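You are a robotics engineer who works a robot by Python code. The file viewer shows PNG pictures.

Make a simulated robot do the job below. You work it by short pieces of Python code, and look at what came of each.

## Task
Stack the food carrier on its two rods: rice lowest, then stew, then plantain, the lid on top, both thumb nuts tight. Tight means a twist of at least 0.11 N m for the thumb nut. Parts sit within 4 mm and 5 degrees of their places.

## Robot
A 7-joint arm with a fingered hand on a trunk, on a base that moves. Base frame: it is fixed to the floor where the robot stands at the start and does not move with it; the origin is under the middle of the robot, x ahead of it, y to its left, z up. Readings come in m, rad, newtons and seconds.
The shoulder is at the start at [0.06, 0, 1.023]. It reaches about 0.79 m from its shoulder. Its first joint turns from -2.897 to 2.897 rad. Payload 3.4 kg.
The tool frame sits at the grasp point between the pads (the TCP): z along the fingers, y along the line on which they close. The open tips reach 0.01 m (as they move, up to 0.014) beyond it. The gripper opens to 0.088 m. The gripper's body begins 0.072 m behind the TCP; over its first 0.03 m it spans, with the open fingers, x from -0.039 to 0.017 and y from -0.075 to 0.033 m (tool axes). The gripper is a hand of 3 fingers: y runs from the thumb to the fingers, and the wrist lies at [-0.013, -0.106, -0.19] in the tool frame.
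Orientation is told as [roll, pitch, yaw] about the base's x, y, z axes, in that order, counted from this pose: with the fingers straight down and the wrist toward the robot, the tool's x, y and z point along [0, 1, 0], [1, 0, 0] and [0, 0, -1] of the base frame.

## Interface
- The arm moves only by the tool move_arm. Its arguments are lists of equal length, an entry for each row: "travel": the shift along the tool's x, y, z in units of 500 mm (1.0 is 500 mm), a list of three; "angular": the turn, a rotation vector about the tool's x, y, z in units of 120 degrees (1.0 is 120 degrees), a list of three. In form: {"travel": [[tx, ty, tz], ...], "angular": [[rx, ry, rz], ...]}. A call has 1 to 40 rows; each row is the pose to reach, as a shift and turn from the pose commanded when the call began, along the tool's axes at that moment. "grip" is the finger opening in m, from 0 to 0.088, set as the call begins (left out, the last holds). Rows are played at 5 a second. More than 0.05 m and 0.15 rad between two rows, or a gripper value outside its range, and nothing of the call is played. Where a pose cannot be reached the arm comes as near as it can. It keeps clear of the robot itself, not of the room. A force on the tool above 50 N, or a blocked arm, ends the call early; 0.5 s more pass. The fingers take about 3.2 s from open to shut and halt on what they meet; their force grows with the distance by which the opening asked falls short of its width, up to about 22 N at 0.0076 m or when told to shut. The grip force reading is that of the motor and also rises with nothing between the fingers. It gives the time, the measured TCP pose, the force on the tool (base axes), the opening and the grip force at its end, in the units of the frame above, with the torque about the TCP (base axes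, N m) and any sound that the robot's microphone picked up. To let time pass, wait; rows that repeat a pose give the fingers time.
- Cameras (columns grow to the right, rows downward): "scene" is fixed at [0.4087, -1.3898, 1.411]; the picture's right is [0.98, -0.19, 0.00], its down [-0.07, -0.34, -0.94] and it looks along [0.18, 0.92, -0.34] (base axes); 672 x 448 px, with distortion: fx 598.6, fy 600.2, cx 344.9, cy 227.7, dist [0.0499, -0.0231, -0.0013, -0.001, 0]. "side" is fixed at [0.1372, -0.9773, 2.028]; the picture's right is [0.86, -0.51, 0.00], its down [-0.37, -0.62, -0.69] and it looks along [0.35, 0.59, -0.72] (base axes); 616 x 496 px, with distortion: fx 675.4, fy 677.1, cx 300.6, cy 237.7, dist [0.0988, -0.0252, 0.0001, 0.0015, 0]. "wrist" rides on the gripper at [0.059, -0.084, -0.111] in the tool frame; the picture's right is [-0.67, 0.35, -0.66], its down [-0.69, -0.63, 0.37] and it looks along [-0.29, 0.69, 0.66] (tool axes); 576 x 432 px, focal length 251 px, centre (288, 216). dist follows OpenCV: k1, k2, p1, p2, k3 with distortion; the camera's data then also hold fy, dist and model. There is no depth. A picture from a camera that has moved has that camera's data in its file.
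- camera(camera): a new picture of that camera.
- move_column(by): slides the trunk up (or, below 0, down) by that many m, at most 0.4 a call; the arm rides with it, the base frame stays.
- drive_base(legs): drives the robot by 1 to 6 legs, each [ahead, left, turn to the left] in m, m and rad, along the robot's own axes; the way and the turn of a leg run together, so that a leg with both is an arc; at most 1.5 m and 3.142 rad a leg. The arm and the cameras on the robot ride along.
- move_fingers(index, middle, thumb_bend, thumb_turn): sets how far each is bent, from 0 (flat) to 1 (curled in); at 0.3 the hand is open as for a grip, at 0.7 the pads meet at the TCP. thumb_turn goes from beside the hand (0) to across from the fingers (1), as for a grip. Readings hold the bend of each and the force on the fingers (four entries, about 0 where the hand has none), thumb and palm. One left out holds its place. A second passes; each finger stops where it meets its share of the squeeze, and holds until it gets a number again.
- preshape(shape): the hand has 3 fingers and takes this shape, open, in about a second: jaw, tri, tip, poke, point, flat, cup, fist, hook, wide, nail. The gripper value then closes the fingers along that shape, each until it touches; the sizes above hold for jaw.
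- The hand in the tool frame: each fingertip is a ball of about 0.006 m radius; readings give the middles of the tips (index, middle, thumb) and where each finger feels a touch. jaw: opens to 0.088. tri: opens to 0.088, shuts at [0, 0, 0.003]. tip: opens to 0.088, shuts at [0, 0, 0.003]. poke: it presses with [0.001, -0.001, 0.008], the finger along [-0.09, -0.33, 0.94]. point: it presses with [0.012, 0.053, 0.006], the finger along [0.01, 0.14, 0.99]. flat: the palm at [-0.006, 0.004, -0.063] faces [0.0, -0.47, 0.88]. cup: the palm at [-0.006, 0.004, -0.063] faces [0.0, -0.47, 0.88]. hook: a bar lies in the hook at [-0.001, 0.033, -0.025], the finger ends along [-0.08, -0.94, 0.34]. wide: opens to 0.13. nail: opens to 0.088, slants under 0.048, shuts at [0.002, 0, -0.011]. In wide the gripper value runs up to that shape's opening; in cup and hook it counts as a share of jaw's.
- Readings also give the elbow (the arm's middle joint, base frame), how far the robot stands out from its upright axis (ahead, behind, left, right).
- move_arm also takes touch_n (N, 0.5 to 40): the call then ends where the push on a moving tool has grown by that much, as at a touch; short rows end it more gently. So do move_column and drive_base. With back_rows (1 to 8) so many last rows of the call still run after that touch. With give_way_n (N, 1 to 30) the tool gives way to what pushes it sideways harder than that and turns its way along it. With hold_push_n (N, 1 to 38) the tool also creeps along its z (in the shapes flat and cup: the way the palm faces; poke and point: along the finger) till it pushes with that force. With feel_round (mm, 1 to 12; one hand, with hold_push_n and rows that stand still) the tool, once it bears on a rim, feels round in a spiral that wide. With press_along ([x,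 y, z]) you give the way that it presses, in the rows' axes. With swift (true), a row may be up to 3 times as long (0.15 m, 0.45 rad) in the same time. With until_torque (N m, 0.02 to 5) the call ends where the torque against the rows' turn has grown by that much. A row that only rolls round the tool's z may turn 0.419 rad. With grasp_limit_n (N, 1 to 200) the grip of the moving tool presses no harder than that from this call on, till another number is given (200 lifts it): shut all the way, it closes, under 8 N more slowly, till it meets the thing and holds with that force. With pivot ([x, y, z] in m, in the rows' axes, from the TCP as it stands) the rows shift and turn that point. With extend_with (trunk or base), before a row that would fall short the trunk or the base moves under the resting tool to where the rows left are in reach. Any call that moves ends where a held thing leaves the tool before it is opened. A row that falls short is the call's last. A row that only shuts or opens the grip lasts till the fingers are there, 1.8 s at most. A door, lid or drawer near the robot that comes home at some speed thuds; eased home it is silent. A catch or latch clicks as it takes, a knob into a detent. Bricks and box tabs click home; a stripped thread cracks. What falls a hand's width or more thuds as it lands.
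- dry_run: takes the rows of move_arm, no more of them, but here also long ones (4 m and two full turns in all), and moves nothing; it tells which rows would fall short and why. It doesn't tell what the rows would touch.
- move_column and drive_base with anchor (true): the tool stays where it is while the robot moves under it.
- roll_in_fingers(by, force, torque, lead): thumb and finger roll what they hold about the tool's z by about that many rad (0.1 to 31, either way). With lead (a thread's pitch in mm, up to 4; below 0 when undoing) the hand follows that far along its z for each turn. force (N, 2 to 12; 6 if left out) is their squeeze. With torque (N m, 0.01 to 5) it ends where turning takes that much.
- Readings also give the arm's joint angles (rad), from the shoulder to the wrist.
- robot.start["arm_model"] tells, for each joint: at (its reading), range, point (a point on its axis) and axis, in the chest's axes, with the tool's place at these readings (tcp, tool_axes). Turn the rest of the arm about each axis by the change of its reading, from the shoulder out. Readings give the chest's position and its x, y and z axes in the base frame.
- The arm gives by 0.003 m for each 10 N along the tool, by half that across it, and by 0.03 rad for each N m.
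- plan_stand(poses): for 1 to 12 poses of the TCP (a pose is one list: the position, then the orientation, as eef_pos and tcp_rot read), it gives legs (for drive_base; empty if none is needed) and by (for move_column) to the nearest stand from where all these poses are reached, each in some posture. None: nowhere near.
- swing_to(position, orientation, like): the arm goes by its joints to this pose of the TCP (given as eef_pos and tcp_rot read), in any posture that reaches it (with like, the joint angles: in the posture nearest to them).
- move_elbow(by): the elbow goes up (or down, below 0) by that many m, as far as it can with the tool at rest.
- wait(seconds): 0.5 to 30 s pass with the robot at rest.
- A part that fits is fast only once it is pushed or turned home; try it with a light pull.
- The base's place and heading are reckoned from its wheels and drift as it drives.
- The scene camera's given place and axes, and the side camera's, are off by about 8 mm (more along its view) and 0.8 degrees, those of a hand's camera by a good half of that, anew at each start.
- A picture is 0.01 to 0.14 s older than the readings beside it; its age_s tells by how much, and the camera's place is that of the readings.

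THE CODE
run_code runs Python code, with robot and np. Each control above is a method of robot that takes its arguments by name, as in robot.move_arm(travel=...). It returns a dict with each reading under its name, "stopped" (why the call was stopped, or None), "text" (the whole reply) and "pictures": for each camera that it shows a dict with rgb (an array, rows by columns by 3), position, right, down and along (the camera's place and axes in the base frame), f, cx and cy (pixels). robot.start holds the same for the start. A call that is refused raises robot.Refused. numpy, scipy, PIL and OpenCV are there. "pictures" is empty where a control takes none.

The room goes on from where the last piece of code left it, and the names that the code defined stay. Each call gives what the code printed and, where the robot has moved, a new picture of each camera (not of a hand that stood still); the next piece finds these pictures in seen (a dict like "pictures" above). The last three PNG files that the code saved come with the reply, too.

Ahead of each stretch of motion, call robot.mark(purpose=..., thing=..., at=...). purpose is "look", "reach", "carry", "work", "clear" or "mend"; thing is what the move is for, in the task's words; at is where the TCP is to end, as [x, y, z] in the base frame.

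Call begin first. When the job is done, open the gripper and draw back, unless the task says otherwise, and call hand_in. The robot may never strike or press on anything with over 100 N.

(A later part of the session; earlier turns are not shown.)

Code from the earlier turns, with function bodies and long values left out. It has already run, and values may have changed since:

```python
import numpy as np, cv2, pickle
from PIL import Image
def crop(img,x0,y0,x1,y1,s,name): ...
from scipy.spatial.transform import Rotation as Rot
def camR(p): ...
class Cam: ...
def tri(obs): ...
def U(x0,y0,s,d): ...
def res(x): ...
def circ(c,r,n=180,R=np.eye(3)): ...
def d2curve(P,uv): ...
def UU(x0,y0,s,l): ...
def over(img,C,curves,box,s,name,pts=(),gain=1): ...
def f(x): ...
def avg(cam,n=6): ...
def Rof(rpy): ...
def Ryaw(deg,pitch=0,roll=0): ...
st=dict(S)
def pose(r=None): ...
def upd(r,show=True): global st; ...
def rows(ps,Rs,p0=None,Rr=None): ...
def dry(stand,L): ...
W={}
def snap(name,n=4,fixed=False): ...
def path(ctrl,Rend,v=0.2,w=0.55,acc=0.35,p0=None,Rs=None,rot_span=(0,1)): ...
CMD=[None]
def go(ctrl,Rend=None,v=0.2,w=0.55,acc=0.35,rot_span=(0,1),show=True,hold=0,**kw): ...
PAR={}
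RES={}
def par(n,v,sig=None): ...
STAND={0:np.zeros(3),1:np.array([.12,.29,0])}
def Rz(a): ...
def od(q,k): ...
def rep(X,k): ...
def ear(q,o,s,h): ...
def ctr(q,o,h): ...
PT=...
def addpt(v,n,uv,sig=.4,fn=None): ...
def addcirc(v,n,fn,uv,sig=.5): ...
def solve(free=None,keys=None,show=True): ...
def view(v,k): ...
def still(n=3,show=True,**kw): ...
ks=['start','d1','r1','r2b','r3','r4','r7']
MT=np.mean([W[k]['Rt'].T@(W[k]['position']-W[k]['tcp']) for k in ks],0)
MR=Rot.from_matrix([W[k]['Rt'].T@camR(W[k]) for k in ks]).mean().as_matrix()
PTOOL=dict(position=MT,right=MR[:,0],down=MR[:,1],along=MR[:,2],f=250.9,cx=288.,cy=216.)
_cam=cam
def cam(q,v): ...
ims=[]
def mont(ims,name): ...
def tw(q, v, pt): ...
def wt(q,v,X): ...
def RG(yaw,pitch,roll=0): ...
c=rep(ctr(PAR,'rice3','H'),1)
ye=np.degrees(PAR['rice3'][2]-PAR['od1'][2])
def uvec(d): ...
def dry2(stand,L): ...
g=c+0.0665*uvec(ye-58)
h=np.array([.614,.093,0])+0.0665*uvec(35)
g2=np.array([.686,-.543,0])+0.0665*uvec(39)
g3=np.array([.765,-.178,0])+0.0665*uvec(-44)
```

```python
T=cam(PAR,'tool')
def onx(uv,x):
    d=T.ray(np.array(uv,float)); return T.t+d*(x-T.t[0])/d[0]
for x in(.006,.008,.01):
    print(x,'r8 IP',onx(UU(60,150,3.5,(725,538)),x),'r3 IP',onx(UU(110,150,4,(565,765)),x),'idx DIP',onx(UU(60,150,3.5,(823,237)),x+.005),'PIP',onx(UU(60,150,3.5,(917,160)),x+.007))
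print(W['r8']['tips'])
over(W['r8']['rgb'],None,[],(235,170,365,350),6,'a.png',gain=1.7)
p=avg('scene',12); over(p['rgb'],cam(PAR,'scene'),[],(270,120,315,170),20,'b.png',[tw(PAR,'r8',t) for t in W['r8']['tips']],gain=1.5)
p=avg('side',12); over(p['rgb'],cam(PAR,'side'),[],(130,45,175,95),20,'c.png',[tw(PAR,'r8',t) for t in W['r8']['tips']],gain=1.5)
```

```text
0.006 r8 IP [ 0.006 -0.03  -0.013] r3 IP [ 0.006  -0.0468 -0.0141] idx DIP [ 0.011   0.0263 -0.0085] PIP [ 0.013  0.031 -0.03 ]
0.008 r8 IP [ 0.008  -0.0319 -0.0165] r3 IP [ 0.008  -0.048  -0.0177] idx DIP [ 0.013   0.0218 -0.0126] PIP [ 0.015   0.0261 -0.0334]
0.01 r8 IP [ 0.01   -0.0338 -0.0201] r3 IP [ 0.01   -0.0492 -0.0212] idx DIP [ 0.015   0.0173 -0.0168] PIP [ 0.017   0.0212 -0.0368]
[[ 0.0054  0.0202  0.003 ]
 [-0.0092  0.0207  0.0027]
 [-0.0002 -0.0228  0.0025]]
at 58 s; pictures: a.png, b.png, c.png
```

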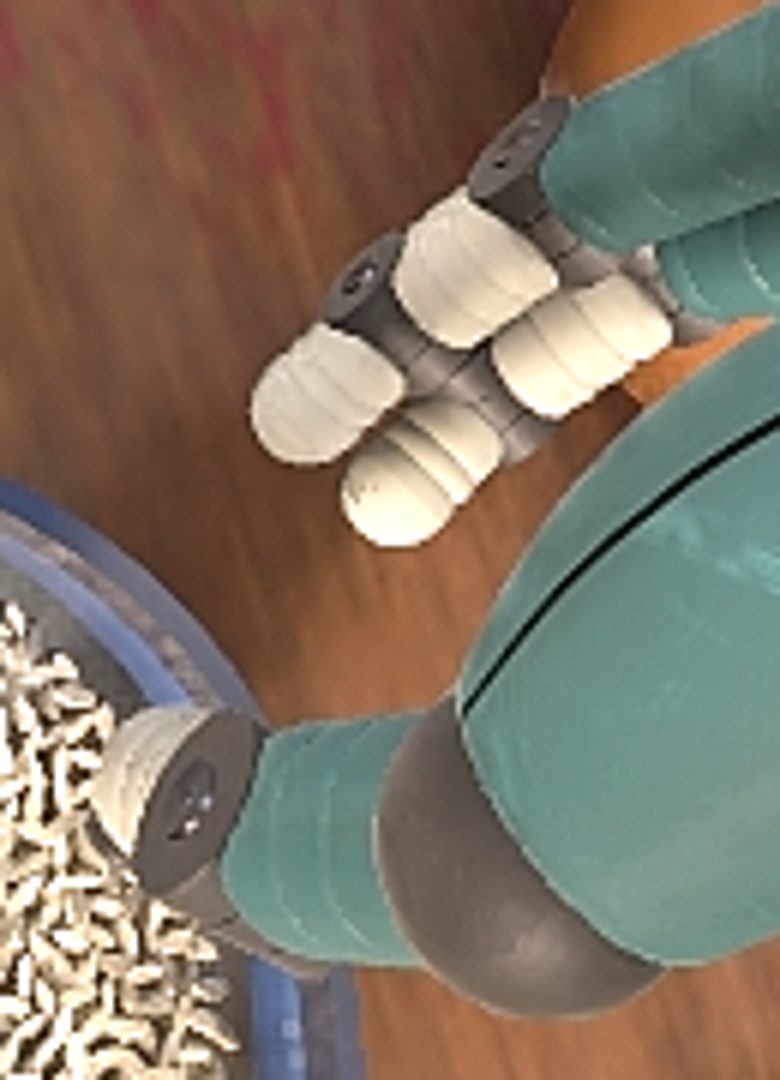

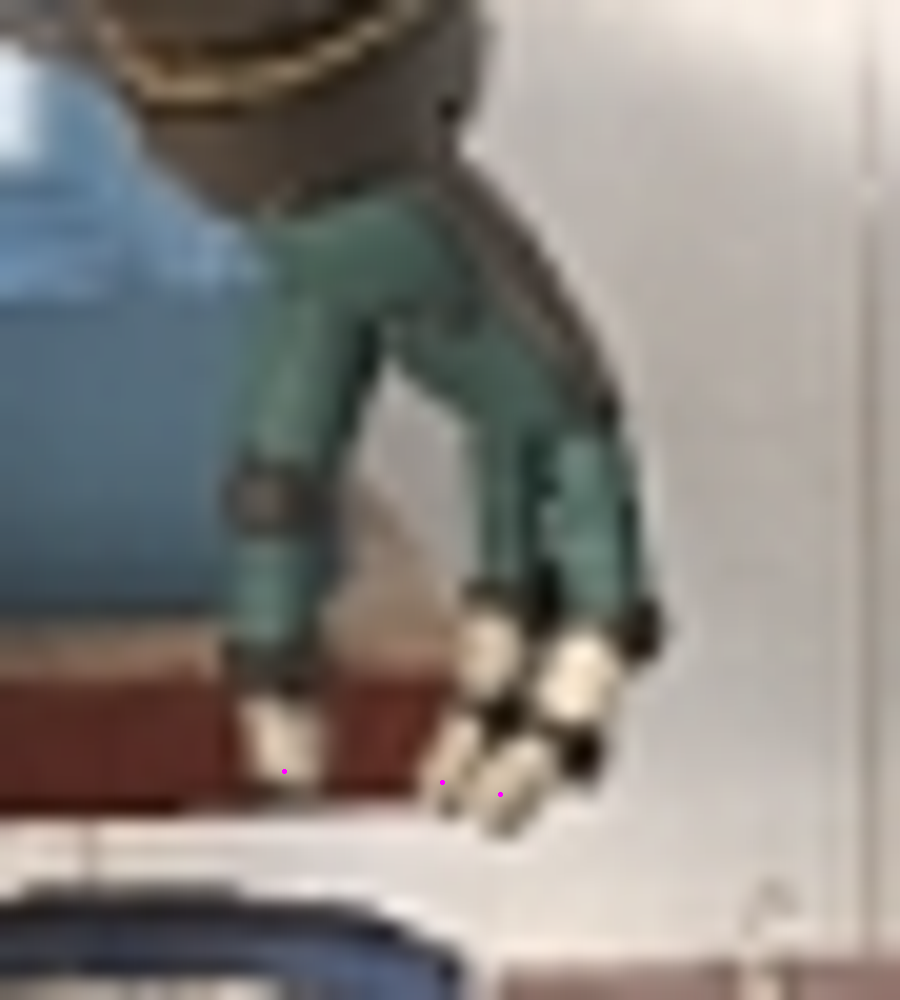

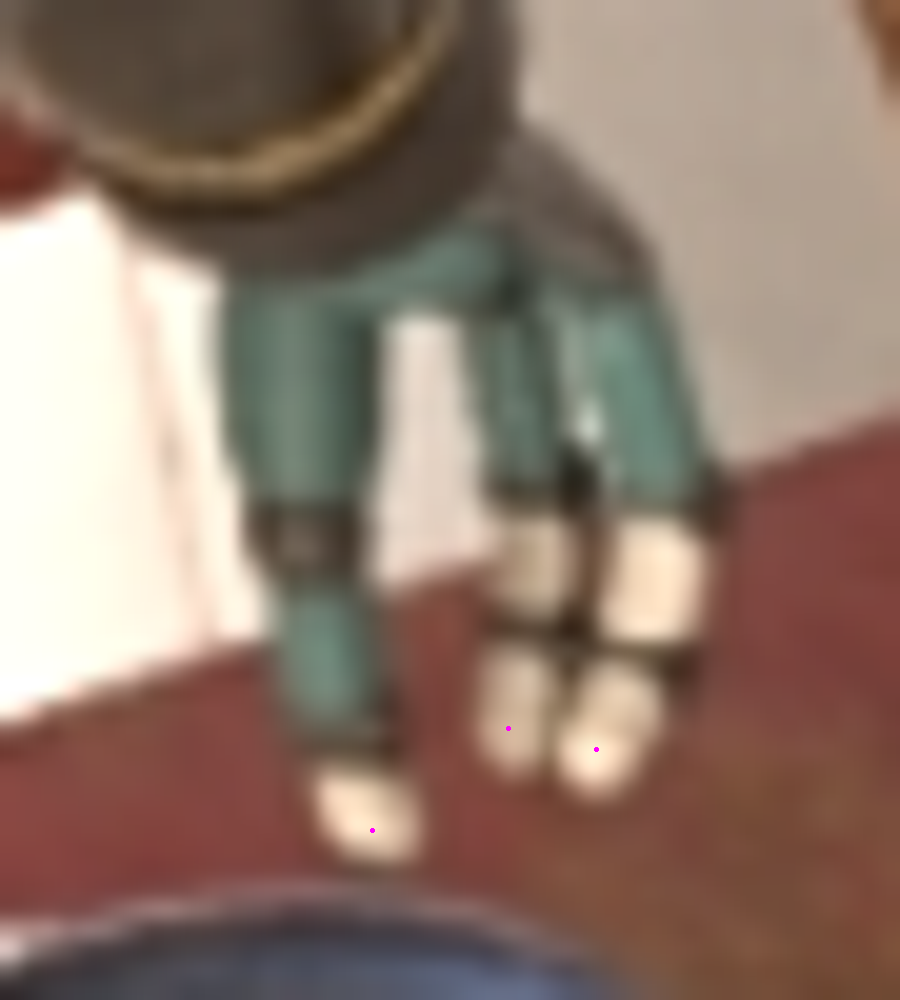

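```python
addpt('r8','rL',UU(60,150,3.5,(266,254)),fn=lambda q:ear(q,'rice3',1,'he'))
addcirc('r8','Ro',lambda q:circ(ctr(q,'rice3','H'),q['Ro']),UU(60,150,3.5,[(5,487),(130,397),(243,346),(335,318),(450,309),(620,353),(730,440),(826,700),(810,860),(770,978)]),.6)
solve(show=['wrist','zt','rice3','od1','H','rod'])
c=rep(ctr(PAR,'rice3','H'),1); ye=np.degrees(PAR['rice3'][2]-PAR['od1'][2]); print(c,ye)
def dry3(sh,L):
    r=robot.dry_run(**rows([np.array(p)-sh for p,R in L],[R for p,R in L])); print(sh,r['text'].split('\n')[0])
for off in(85,95,105):
  for dz in(0,.08):
    g=c+0.068*uvec(ye-off); print(off,end=' ')
    dry3((0,0,dz),[((g[0],g[1],.905),RG(ye-off,30)),((g[0],g[1],.8745),RG(ye-off,30)),((g[0],g[1],.89),RG(ye-off,33))])
```

```text
cost 72.4 n 349 bad {('r1', 'Ri'): [0.5, -0.4, -0.2, 1.6, -3.2, -0.6, 0.2], ('r7', 'bot'): [-0.5, -0.2, 0.9, 3.0, -0.6], ('r5', 'Ro'): [-0.7, 0.4, 0.8, -0.7, -2.9, 0.3, -0.2, -0.3, -0.1, 0.0, 1.0]}
wrist [-0.0017  0.0012  0.008   0.0035  0.0024 -0.0023] +- [0.0006 0.0006 0.0009 0.0023 0.002  0.0019]
zt [0.8349] +- [0.0012]
rice3 [0.5571 0.6466 1.6341] +- [0.0021 0.0018 0.0046]
od1 [ 0.0015  0.0009 -0.0003] +- [0.0016 0.0022 0.0026]
H [0.0524] +- [0.0007]
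rod [0.6176 0.0932 1.6214] +- [0.0013 0.0011 0.0043]
[0.5555 0.6459 0.8873] 93.64353107044991
85 (0, 0, 0) would fall short: row 3 (row 3: the arm is stretched; short by 0.014 m and 0.052 rad; no clear posture reaches the last pose from here; it does with the base 0.1 m ahead and 0.0 to the left; it does with the tool turned by [0.175, -0.157, -0.105] rad about the base axes; with extend_with the robot looks for a place from which the rows are in reach)
85 (0, 0, 0.08) would fall short: row 3 (row 3: the arm is stretched; short by 0.008 m and 0.035 rad; no clear posture reaches the last pose from here; it does with the base 0.1 m ahead and 0.0 to the left; it does with the tool turned by [0.175, -0.157, -0.105] rad about the base axes; with extend_with the robot looks for a place from which the rows are in reach)
95 (0, 0, 0) every row is in reach
95 (0, 0, 0.08) every row is in reach
105 (0, 0, 0) every row is in reach
105 (0, 0, 0.08) every row is in reach
at 58 s; pictures: scene, wrist, side
```

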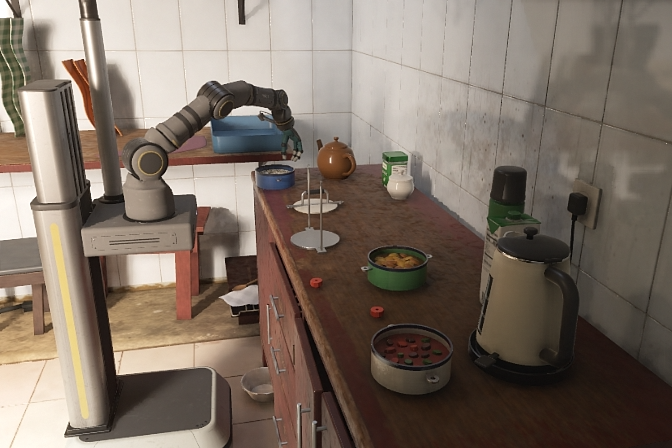

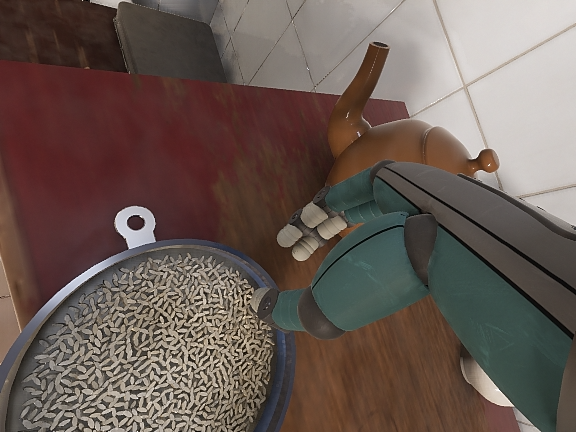

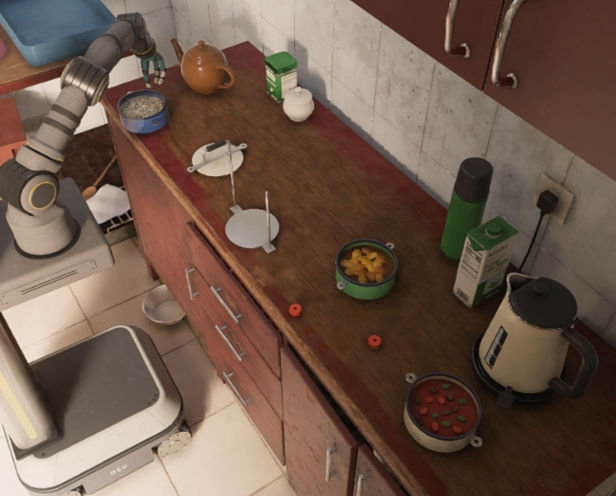

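```python
OFF=105; g=c+0.068*uvec(ye-OFF)
robot.mark(purpose='reach',thing='rice',at=[g[0],g[1],0.8745])
go([(g[0],g[1]+0.01,0.917),(g[0],g[1],0.908),(g[0],g[1],0.8745)],RG(ye-OFF,30),v=0.04,w=0.5,rot_span=(0,0.68),grip=0.022,show='all')
snap('r9',fixed=True); view('r9',1)
over(W['r9']['rgb'],cam(PAR,'r9'),[circ(ctr(PAR,'rice3','H'),PAR['Ro'])],(0,170,380,432),3,'a.png',[ear(PAR,'rice3',s,'he') for s in(1,-1)]+[tw(PAR,'r9',t) for t in W['r9']['tips']],gain=1.4)
over(W['r9']['scene']['rgb'],None,[],(240,110,330,200),10,'b.png',gain=1.4)
```

```text
clock: 60.9
eef_pos: [0.6216, 0.6311, 0.8754]
tcp_rot: [0.002, 0.53, -0.202]
ft_force: [-0.5, 0.0, -1.0]
wrist_torque: [0.0, 0.03, -0.02]
gripper_width: 0.021
gripper_force: 0.2
shape: jaw
bend: [0.6, 0.6, 0.61, 1.0]
finger forces: [0.0, 0.1, 0.0, 0.0, 0.0, 0.0]
fingertips: [[0.0057, 0.0171, 0.0026], [-0.0094, 0.0167, 0.0044], [0.0002, -0.0184, 0.0026]]
joint angles: [-0.44, 1.063, 0.483, 0.773, -0.525, 1.311, 1.004]
elbow: [0.3912, 0.4083, 1.1265]
joints allow a turn about the tool's z of: [0.175, -1.571]
trunk travel left (down, up): [-0.496, 0.094]
robot x, y, heading: [0.1197, 0.2897, 0.0]
stands out: [0.569, 0.266, 0.422, 0.271]
chest position: [0.1178, 0.2903, 1.0223]
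chest axes: [[1.0, 0.0028, 0.0], [-0.0028, 1.0, -0.0011], [0.0, 0.0011, 1.0]]
at 61 s; pictures: scene, wrist, side, a.png, b.png
```

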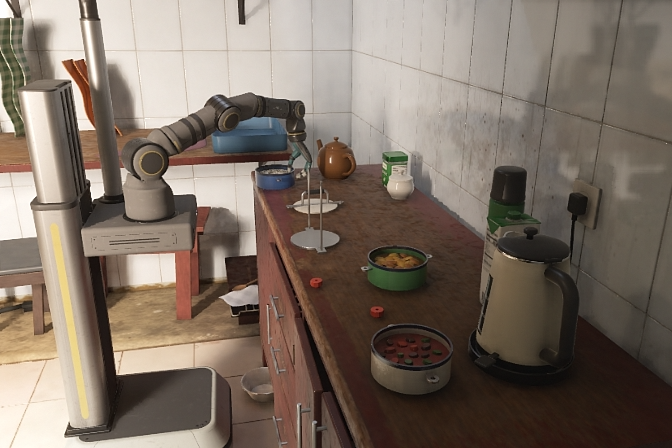

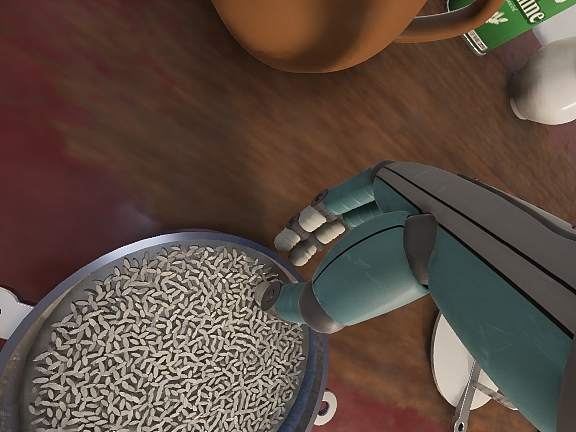

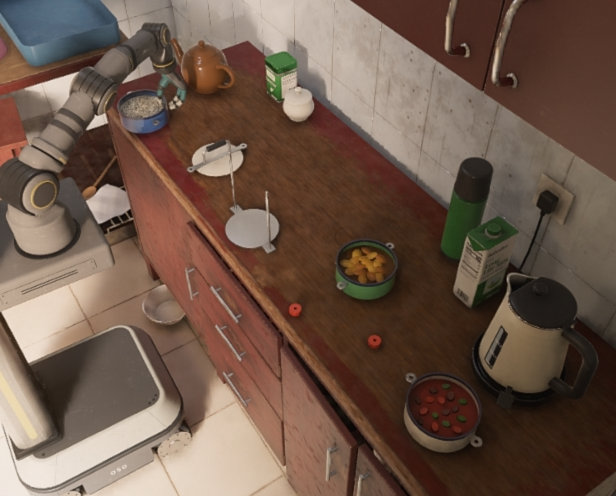

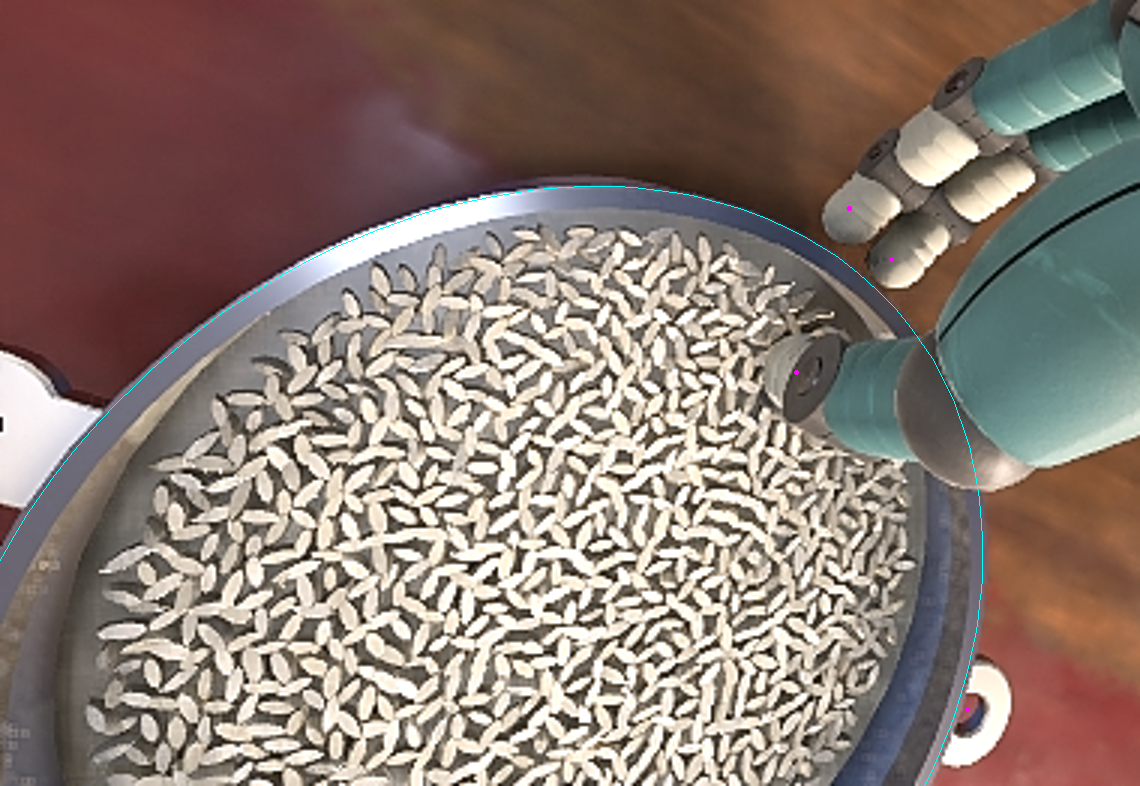

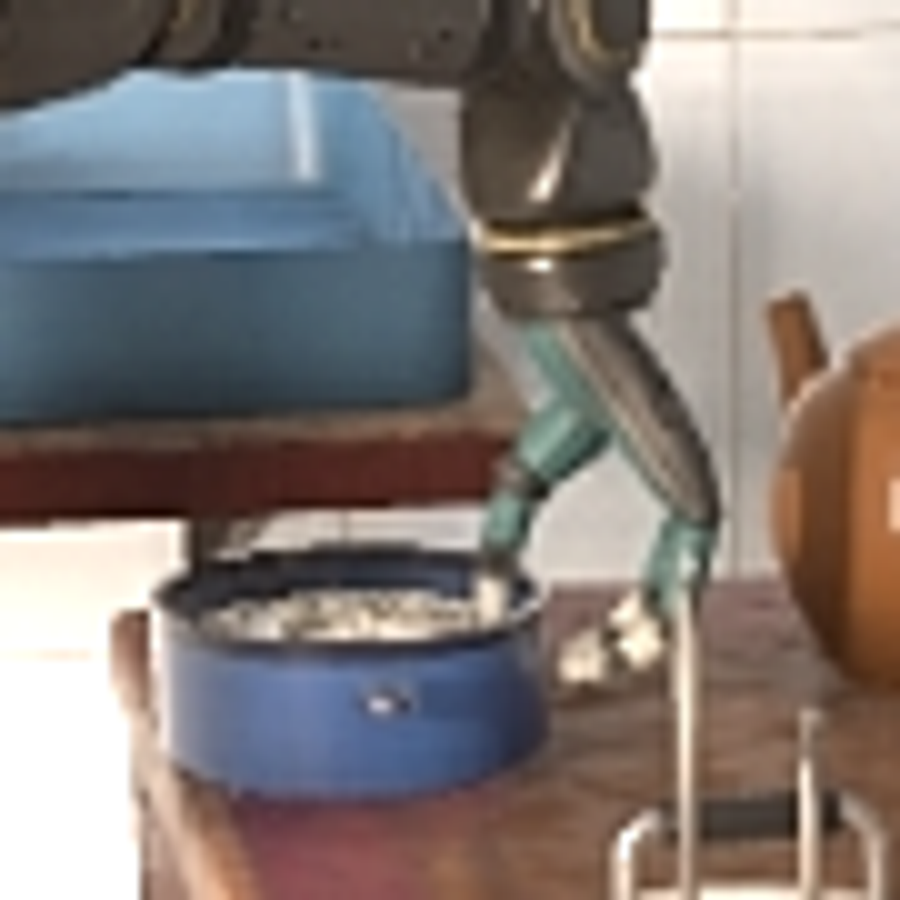

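```python
still(4,grip=0.0,show='all')
snap('r10',fixed=True); view('r10',1)
over(W['r10']['rgb'],cam(PAR,'r10'),[circ(ctr(PAR,'rice3','H'),PAR['Ro'])],(0,170,380,432),3,'a.png',[ear(PAR,'rice3',s,'he') for s in(1,-1)]+[tw(PAR,'r10',t) for t in W['r10']['tips']],gain=1.4)
over(W['r10']['scene']['rgb'],None,[],(240,110,330,200),10,'b.png',gain=1.4)
```

```text
clock: 63.3
eef_pos: [0.6217, 0.6315, 0.8752]
tcp_rot: [0.0, 0.519, -0.201]
ft_force: [0.2, 0.0, 0.2]
mean force: [0.28, -0.57, 0.0]
wrist_torque: [-0.08, -0.31, -0.01]
gripper_width: 0.0018
gripper_force: 21.7
shape: jaw
bend: [0.7, 0.68, 0.69, 1.0]
finger forces: [13.7, 10.4, 0.1, 0.1, 27.3, 0.0]
fingertips: [[0.0051, 0.0054, 0.0026], [-0.0094, 0.0077, 0.0046], [0.0001, -0.0063, 0.0021]]
touch: [[0.0041, 0.0032, 0.0034], [-0.0047, 0.0056, 0.0097], [0.0017, -0.0071, -0.0039]]
joint angles: [-0.44, 1.054, 0.48, 0.789, -0.531, 1.299, 1.011]
elbow: [0.3904, 0.4131, 1.1242]
joints allow a turn about the tool's z of: [0.175, -1.571]
trunk travel left (down, up): [-0.496, 0.094]
robot x, y, heading: [0.1197, 0.2897, 0.0]
stands out: [0.569, 0.266, 0.423, 0.271]
chest position: [0.118, 0.2903, 1.0223]
chest axes: [[1.0, 0.0027, -0.0001], [-0.0027, 1.0, -0.0011], [0.0001, 0.0011, 1.0]]
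at 63 s; pictures: scene, wrist, side, a.png, b.png
```

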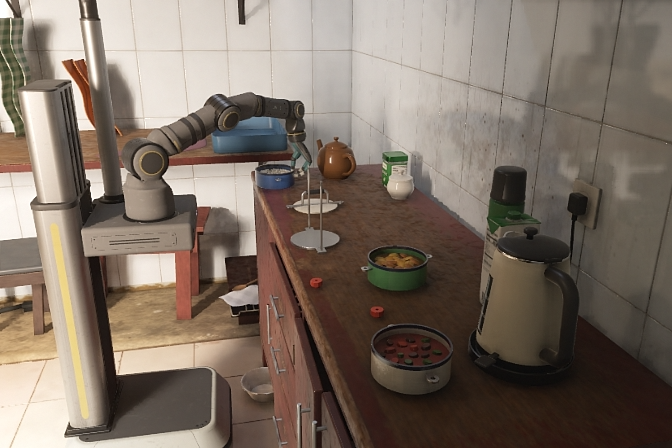

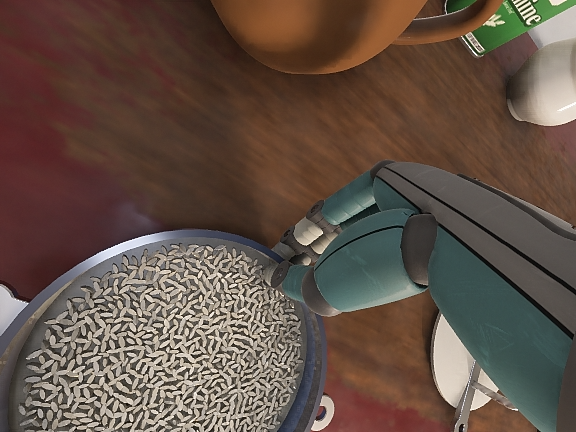

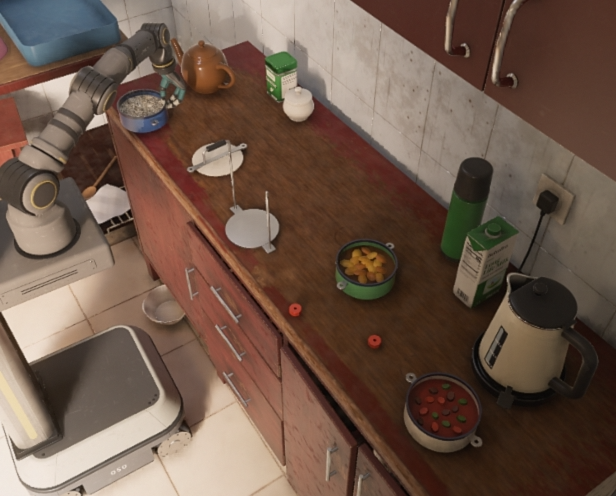

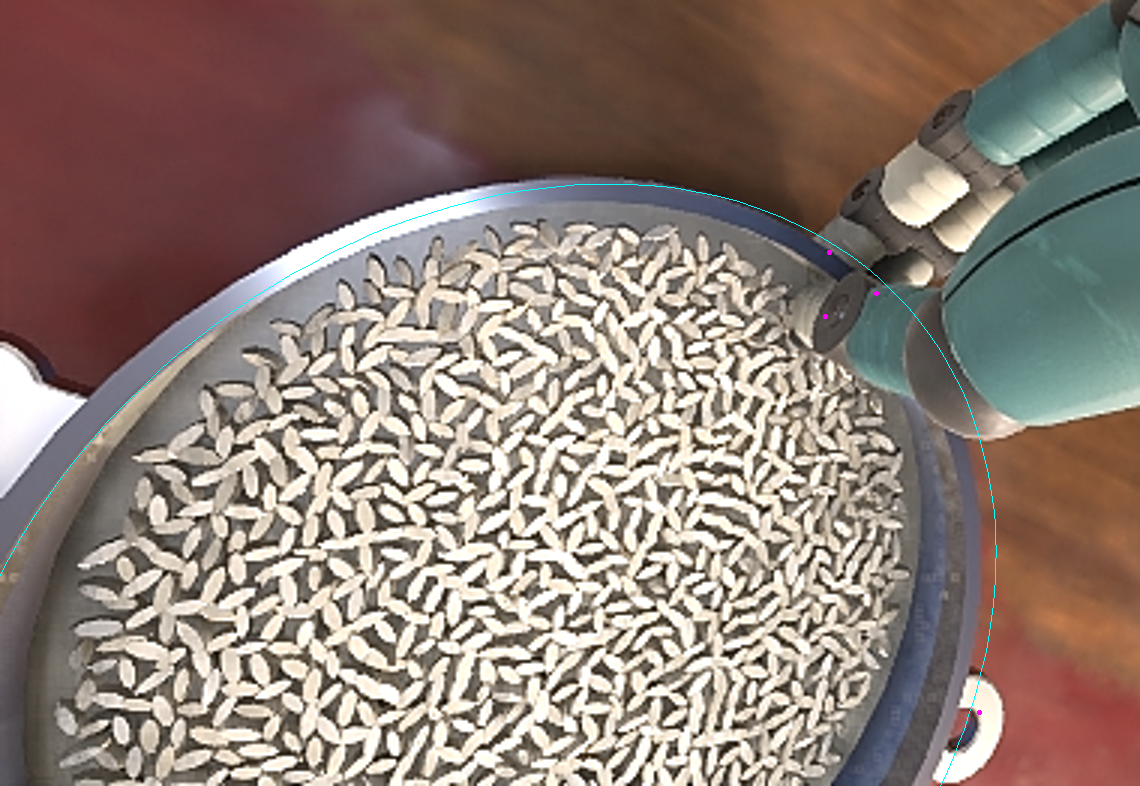

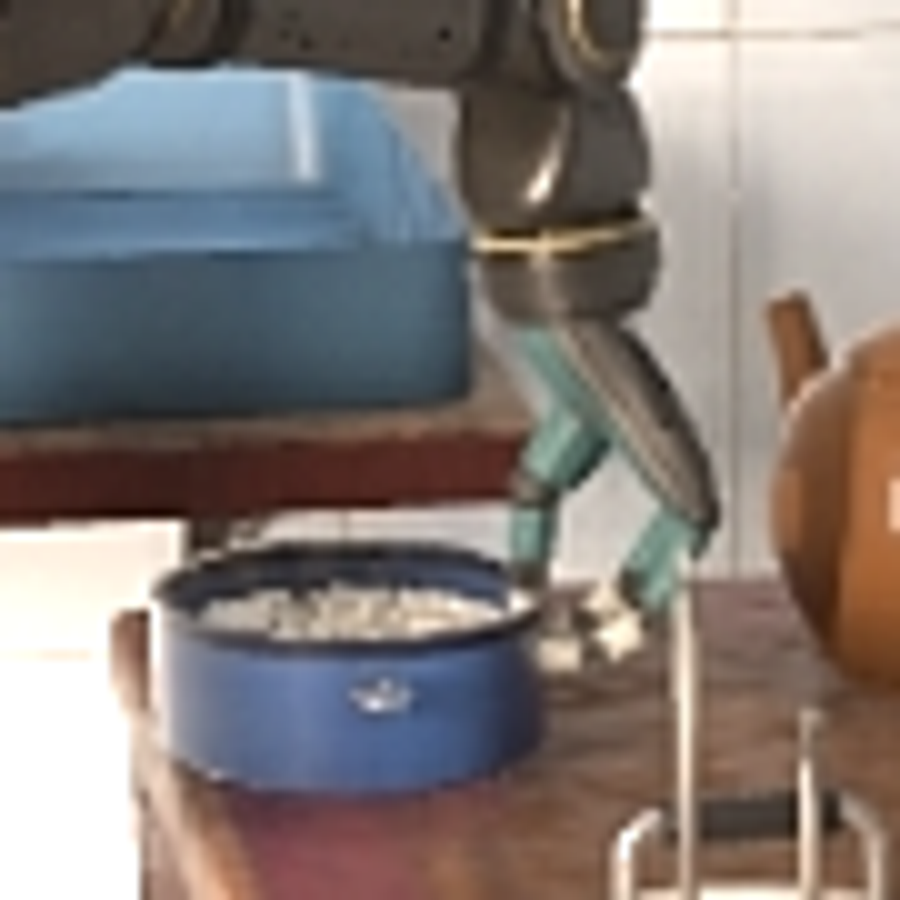

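```python
robot.mark(purpose='carry',thing='rice',at=[0.683,0.079,0.878])
p,R=CMD[0]
go([p+[0,0,0.015]],v=0.02,hold=3,show='all')
snap('r11',fixed=True); view('r11',1)
over(W['r11']['rgb'],None,[],(0,170,380,432),3,'a.png',gain=1.4)
over(W['r11']['scene']['rgb'],None,[],(240,110,330,200),10,'b.png',gain=1.4)
```

```text
clock: 65.2
eef_pos: [0.6219, 0.6325, 0.8908]
tcp_rot: [-0.001, 0.528, -0.201]
ft_force: [-0.1, 0.2, -4.6]
mean force: [0.14, -0.21, -4.61]
wrist_torque: [-0.09, -0.33, 0.0]
gripper_width: 0.0017
gripper_force: 21.8
shape: jaw
bend: [0.7, 0.68, 0.69, 1.0]
finger forces: [13.5, 9.8, 0.0, 0.1, 24.8, 0.0]
fingertips: [[0.0051, 0.0054, 0.0026], [-0.0094, 0.0077, 0.0046], [0.0001, -0.0063, 0.0021]]
touch: [[0.0047, 0.0027, 0.0043], [-0.0057, 0.006, 0.0086], [0.0005, -0.0061, -0.0058]]
joint angles: [-0.45, 1.056, 0.483, 0.731, -0.52, 1.354, 0.991]
elbow: [0.3909, 0.4133, 1.124]
joints allow a turn about the tool's z of: [0.175, -1.571]
trunk travel left (down, up): [-0.496, 0.094]
robot x, y, heading: [0.1197, 0.2897, 0.0]
stands out: [0.569, 0.266, 0.423, 0.271]
chest position: [0.1201, 0.2923, 1.022]
chest axes: [[1.0, 0.0028, -0.0003], [-0.0028, 1.0, -0.0014], [0.0003, 0.0014, 1.0]]
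at 65 s; pictures: scene, wrist, side, a.png, b.png
```

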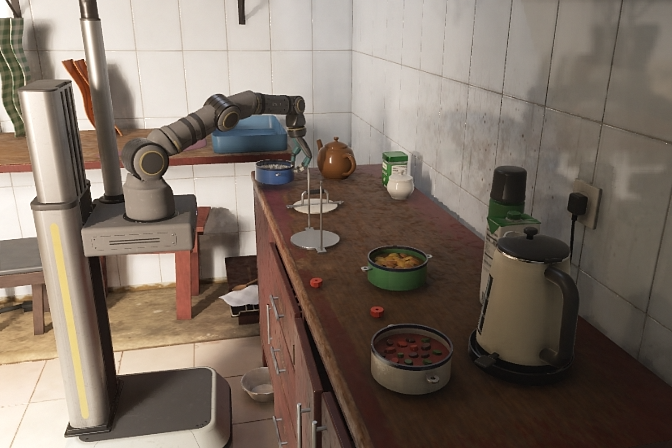

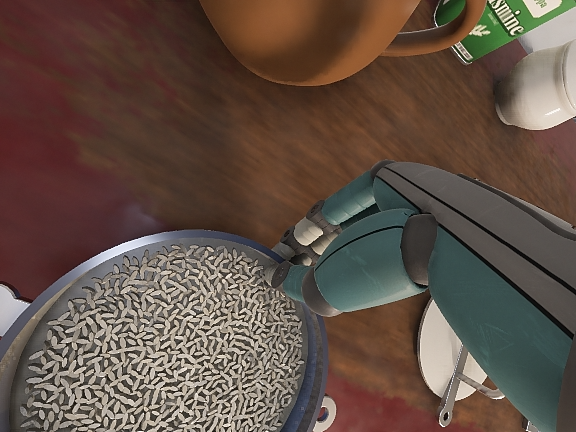

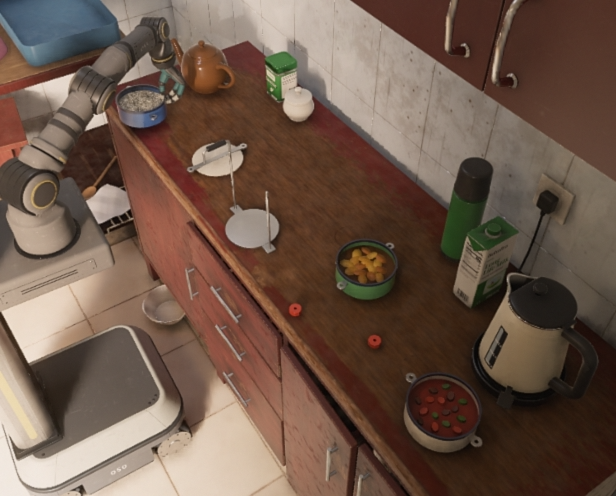

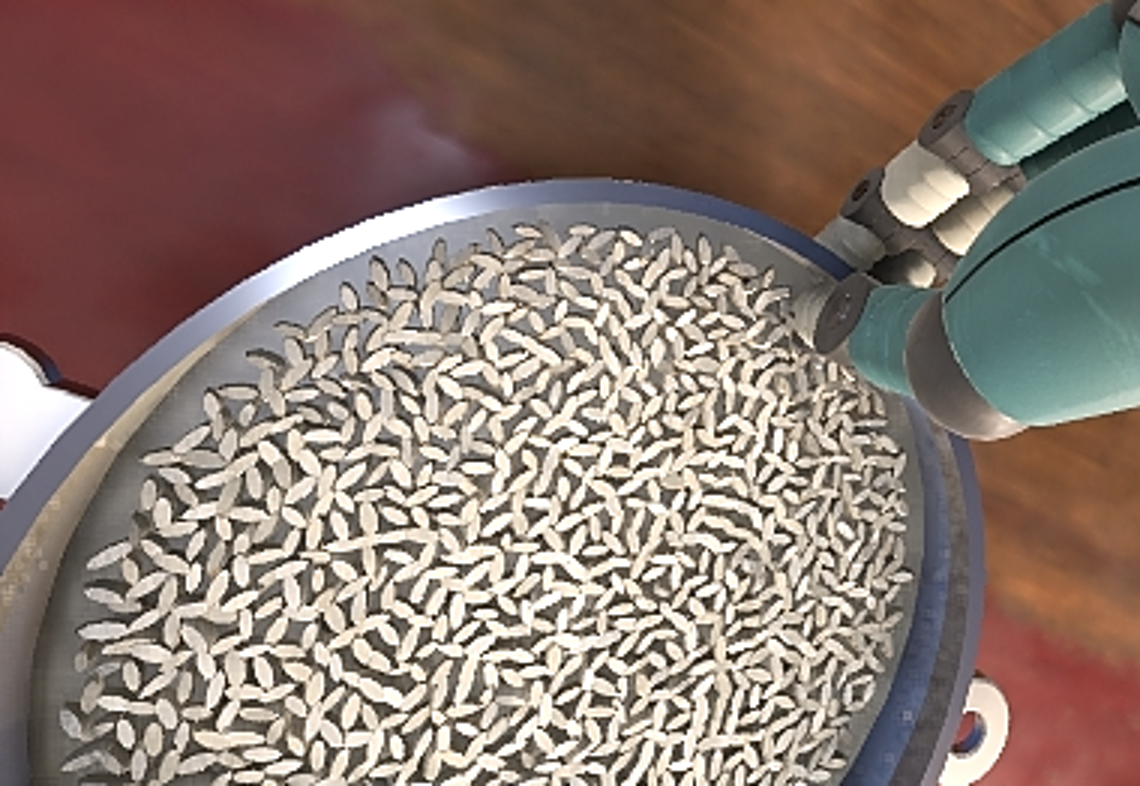

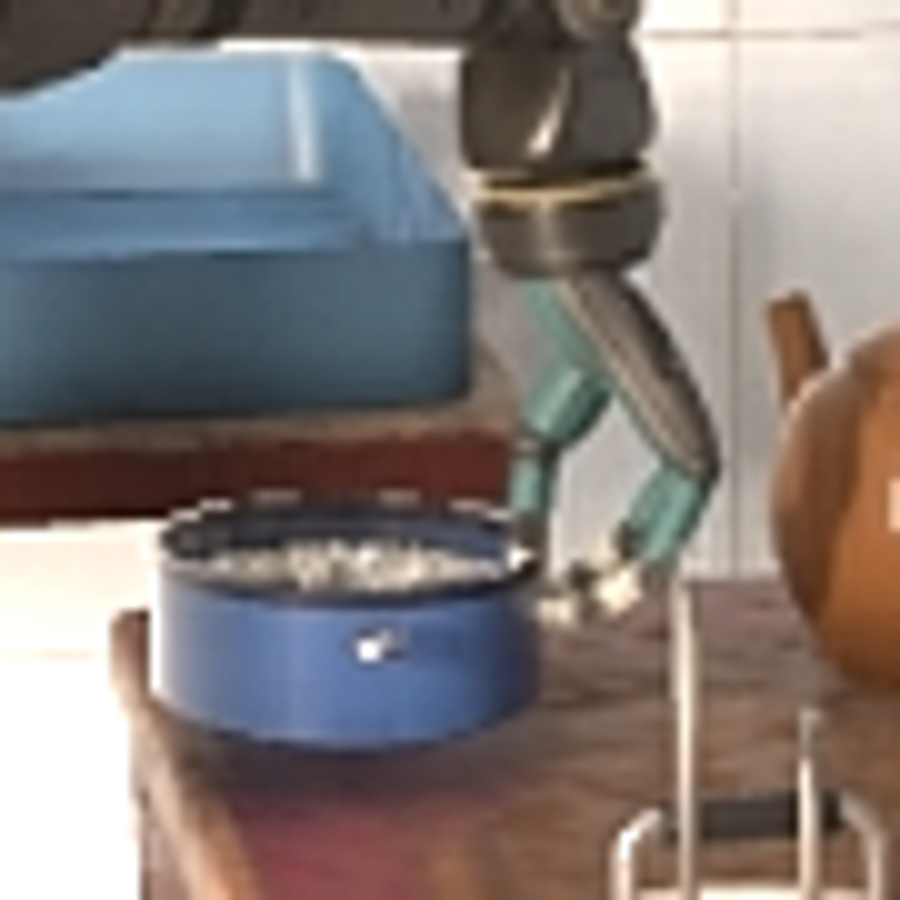

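```python
Cs,Cd=cam(PAR,'scene'),cam(PAR,'side')
for a,b in [((279,372),(246,405)),((273,347),(223,374)),((299,405),(331,447)),((314,421),(361,476)),((268,304),(187,268))]:
    q=tri([(Cs,a),(Cd,b)]);print(q,Cs.proj(q)-a,Cd.proj(q)-b)
rc=ctr(PAR,'rod','hr'); ry=np.degrees(PAR['rod'][2]); Rp=RG(ry-OFF,30); hp=rc+0.068*uvec(ry-OFF)
T=cam(PAR,'tool'); cu=[];pts=[]
for d in [(-.1,0,.06),(-.06,0,.05),(-.03,0,.025),(-.015,0,.012),(0,0,.008)]:
    for a,b in(('Lt','Lb'),('Rt','Rb')):
        l=[Rp.T@(PT[k](PAR)-hp-d) for k in(a,b)]; cu.append(l); pts.append(l[0]); print(d,a,T.proj(np.array(l)).round().ravel())
over(W['r11']['rgb'],T,cu,(0,0,576,432),2,'a.png',pts,1.3)
```

```text
[ 0.4579 -0.2083  0.6256] [-13.3527   5.3617] [10.9182 -9.1016]
[ 0.4496 -0.1098  0.6319] [-13.6246   5.2365] [11.605  -9.2631]
[ 0.5111 -0.4394  0.714 ] [ 1.3585 -0.714 ] [-0.9896  1.0072]
[ 0.5242 -0.5301  0.7438] [-0.1334  0.0697] [ 0.0946 -0.0959]
[0.4971 0.3104 0.5433] [ 0.1524 -0.0726] [-0.1377  0.1196]
(-0.1, 0, 0.06) Lt [155. 145. 167. 181.]
(-0.1, 0, 0.06) Rt [338. 251. 271. 237.]
(-0.06, 0, 0.05) Lt [114. 194. 148. 206.]
(-0.06, 0, 0.05) Rt [324. 295. 261. 261.]
(-0.03, 0, 0.025) Lt [ 63. 241. 130. 227.]
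(-0.03, 0, 0.025) Rt [324. 344. 255. 283.]
(-0.015, 0, 0.012) Lt [ 27. 274. 120. 240.]
(-0.015, 0, 0.012) Rt [324. 375. 252. 296.]
(0, 0, 0.008) Lt [ -5. 310. 110. 252.]
(0, 0, 0.008) Rt [317. 402. 247. 308.]
at 65 s; pictures: a.png
```

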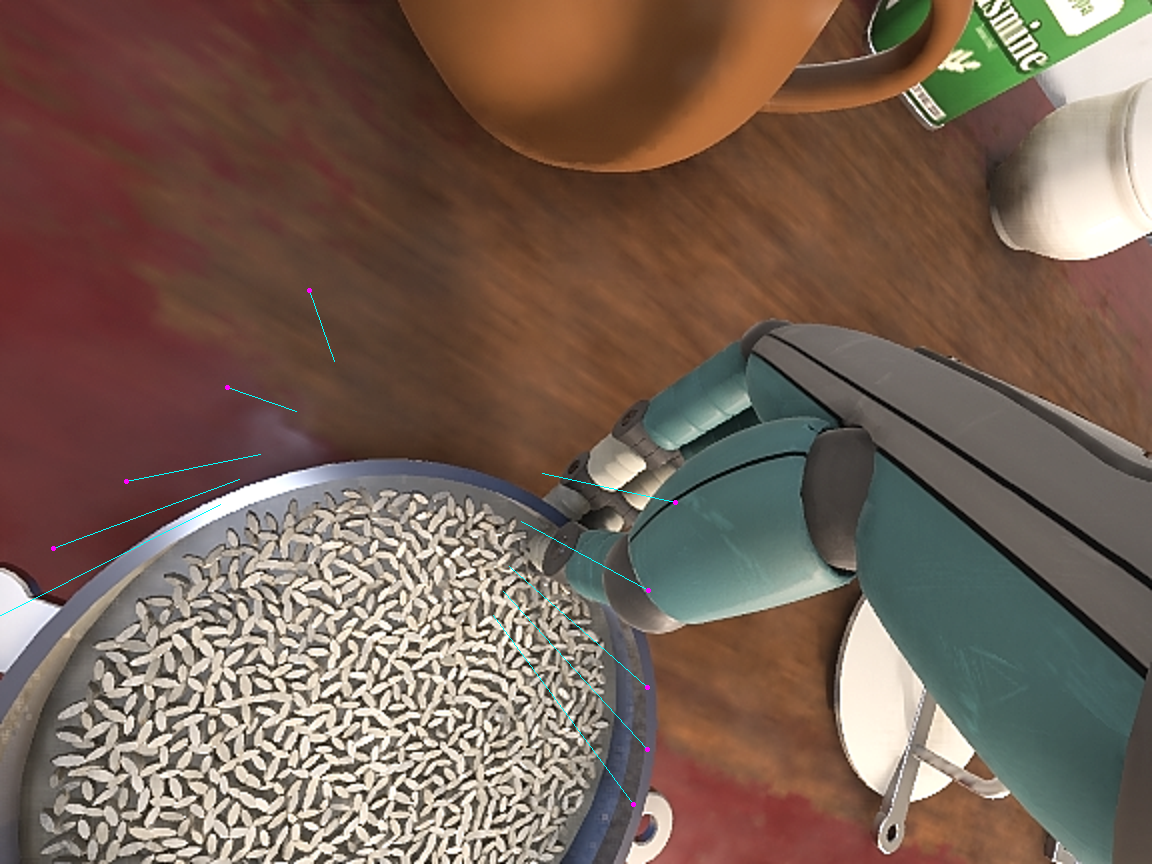

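```python
def held(fmin=15): 
    assert st['stopped'] is None and st['gripper_force']>fmin and st['ft_force'][2]<-2,st['text']
upd(robot.move_column(by=0.09)); held()
CMD[0]=(CMD[0][0]+[0,0,0.09],CMD[0][1])
go([(0.573,0.519,1.088)],Rp,v=0.1,acc=0.15); held()
upd(robot.drive_base(legs=[[0.06,-0.44,0]]),'all'); CMD[0]=None
STAND[2]=np.array([.18,-.15,0]); par('od2',np.zeros(3),[.007,.007,.01])
snap('p1',fixed=True); view('p1',2)
def rodcur(): return [[PT['Lt'](PAR),PT['Lb'](PAR)],[PT['Rt'](PAR),PT['Rb'](PAR)]]
over(W['p1']['rgb'],cam(PAR,'p1'),[],(0,170,380,432),3,'a.png',[PT[k](PAR) for k in('Lt','Lb','Rt','Rb')],gain=1.4)
```

```text
{'stopped': None, 'clock': 66.8, 'eef_pos': [0.6213, 0.6319, 0.9791], 'tcp_rot': [0.0, 0.527, -0.2], 'ft_force': [-0.5, -0.4, -4.6], 'wrist_torque': [-0.09, -0.29, -0.03], 'gripper_width': 0.0017, 'gripper_force': 21.8, 'finger forces': [13.6, 9.7, 0.0, 0.0, 25.0, 0.0], 'fingertips': [[0.0034, 0.0054, 0.0037], [-0.0094, 0.0077, 0.0046], [0.0001, -0.0063, 0.0021]]}
  extra {'touch': [[0.0039, 0.0024, 0.0047], [-0.0058, 0.0063, 0.0087], [-0.0001, -0.0065, -0.0047]]}
{'stopped': None, 'clock': 69.5, 'eef_pos': [0.571, 0.5194, 1.0887], 'tcp_rot': [0.001, 0.525, -0.209], 'ft_force': [0.2, 0.3, -5.1], 'wrist_torque': [-0.09, -0.3, 0.04], 'gripper_width': 0.0022, 'gripper_force': 21.8, 'finger forces': [12.7, 12.0, 0.0, 0.0, 25.5, 0.1], 'fingertips': [[0.0046, 0.0049, 0.0029], [-0.0074, 0.0068, 0.004], [0.0008, -0.0061, 0.0019]]}
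  extra {'touch': [[0.0037, 0.0033, 0.0038], [-0.0044, 0.0041, 0.0079], [0.0008, -0.0068, -0.0046]], "joints allow a turn about the tool's z of": [0.873, -2.443]}
clock: 72.4
eef_pos: [0.6324, 0.0792, 1.089]
tcp_rot: [0.0, 0.526, -0.213]
ft_force: [0.2, 0.1, -4.8]
wrist_torque: [-0.12, -0.27, -0.04]
gripper_width: 0.0022
gripper_force: 21.5
shape: jaw
bend: [0.7, 0.7, 0.69, 1.0]
finger forces: [12.4, 12.3, 0.0, 0.0, 25.8, 0.0]
fingertips: [[0.0046, 0.0049, 0.0029], [-0.0075, 0.0059, 0.0031], [0.0002, -0.0064, 0.0025]]
touch: [[0.0039, 0.0027, 0.0037], [-0.0033, 0.0038, 0.0079], [0.0015, -0.0075, -0.0051]]
joint angles: [-0.056, 0.475, 0.611, 1.368, -0.367, 1.306, 0.899]
elbow: [0.3834, -0.1227, 1.3331]
trunk travel left (down, up): [-0.587, 0.003]
robot x, y, heading: [0.1811, -0.1485, -0.002]
stands out: [0.519, 0.26, 0.309, 0.272]
chest position: [0.18, -0.1462, 1.113]
chest axes: [[1.0, -0.0011, -0.0001], [0.0011, 1.0, -0.0008], [0.0001, 0.0008, 1.0]]
at 72 s; pictures: scene, wrist, side, a.png
```

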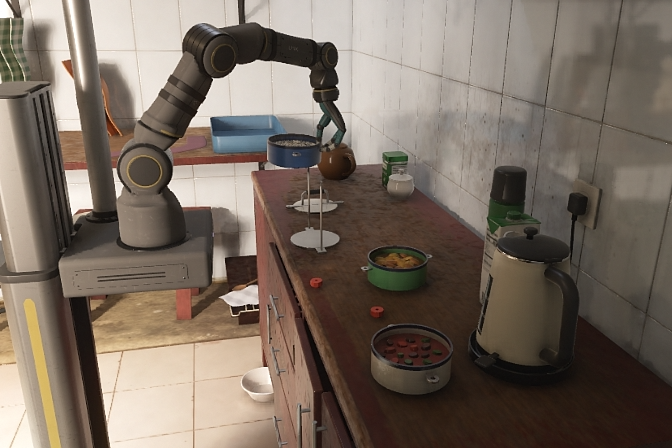

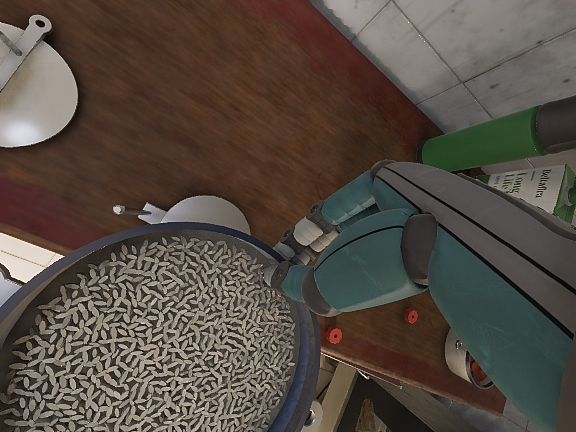

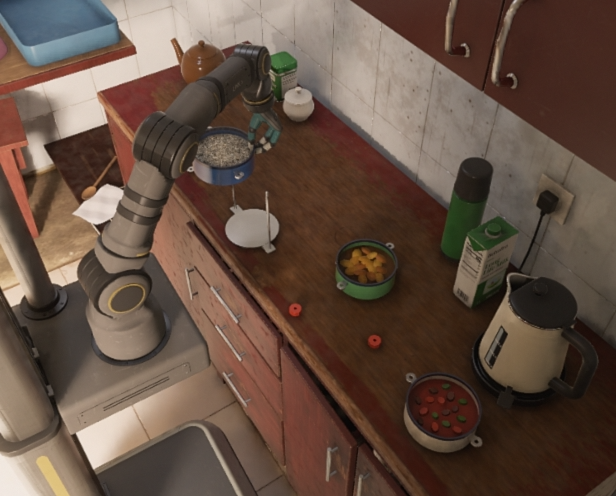

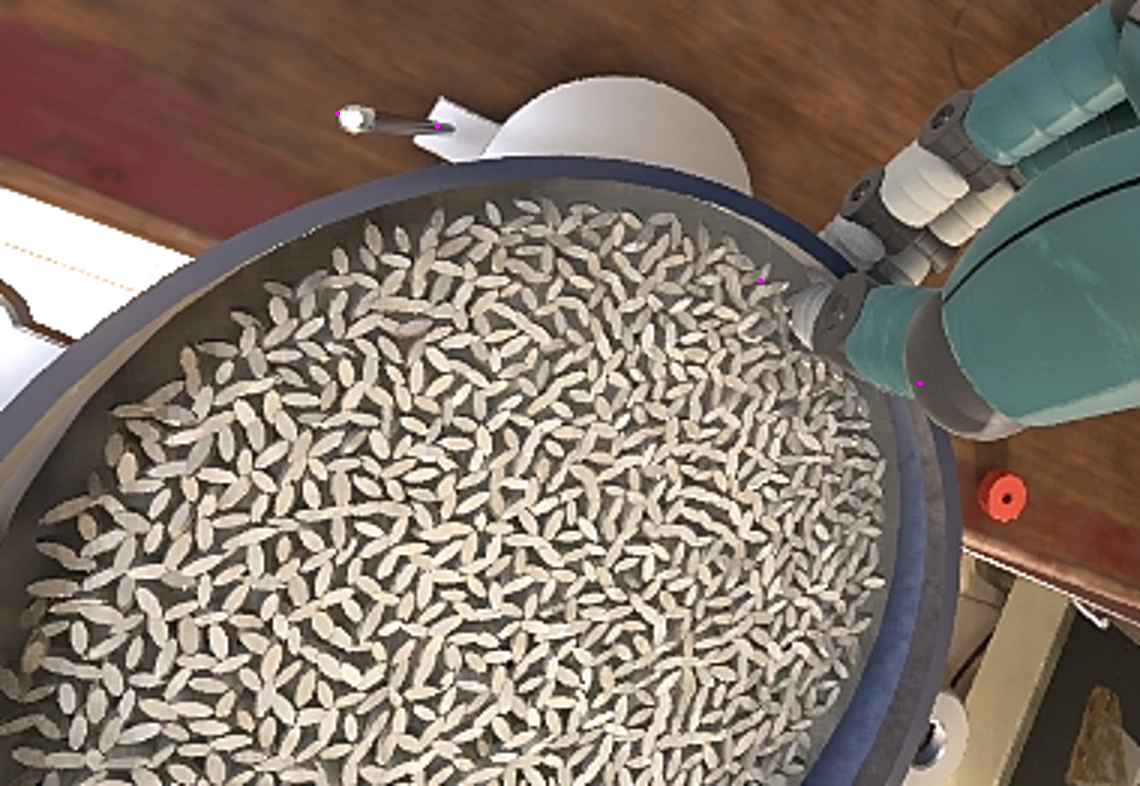

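```python
w=W['p1']
mont([over(w['rgb'],None,[],(105,185,175,235),8,None,gain=1.2),over(w['rgb'],None,[],(0,5,70,55),8,None,gain=1.3),over(w['rgb'],None,[],(395,300,475,360),8,None,gain=1.5)],'a.png')
mont([over(w['rgb'],None,[],(0,255,60,325),10,None,gain=1.2),over(w['rgb'],None,[],(285,372,335,432),12,None,gain=1.8)],'b.png')
mont([over(w['scene']['rgb'],None,[],(260,115,340,195),10,None,gain=1.4),over(w['side']['rgb'],None,[],(190,120,280,200),10,None,gain=1.4)],'c.png')
```

```text
at 72 s; pictures: a.png, b.png, c.png
```

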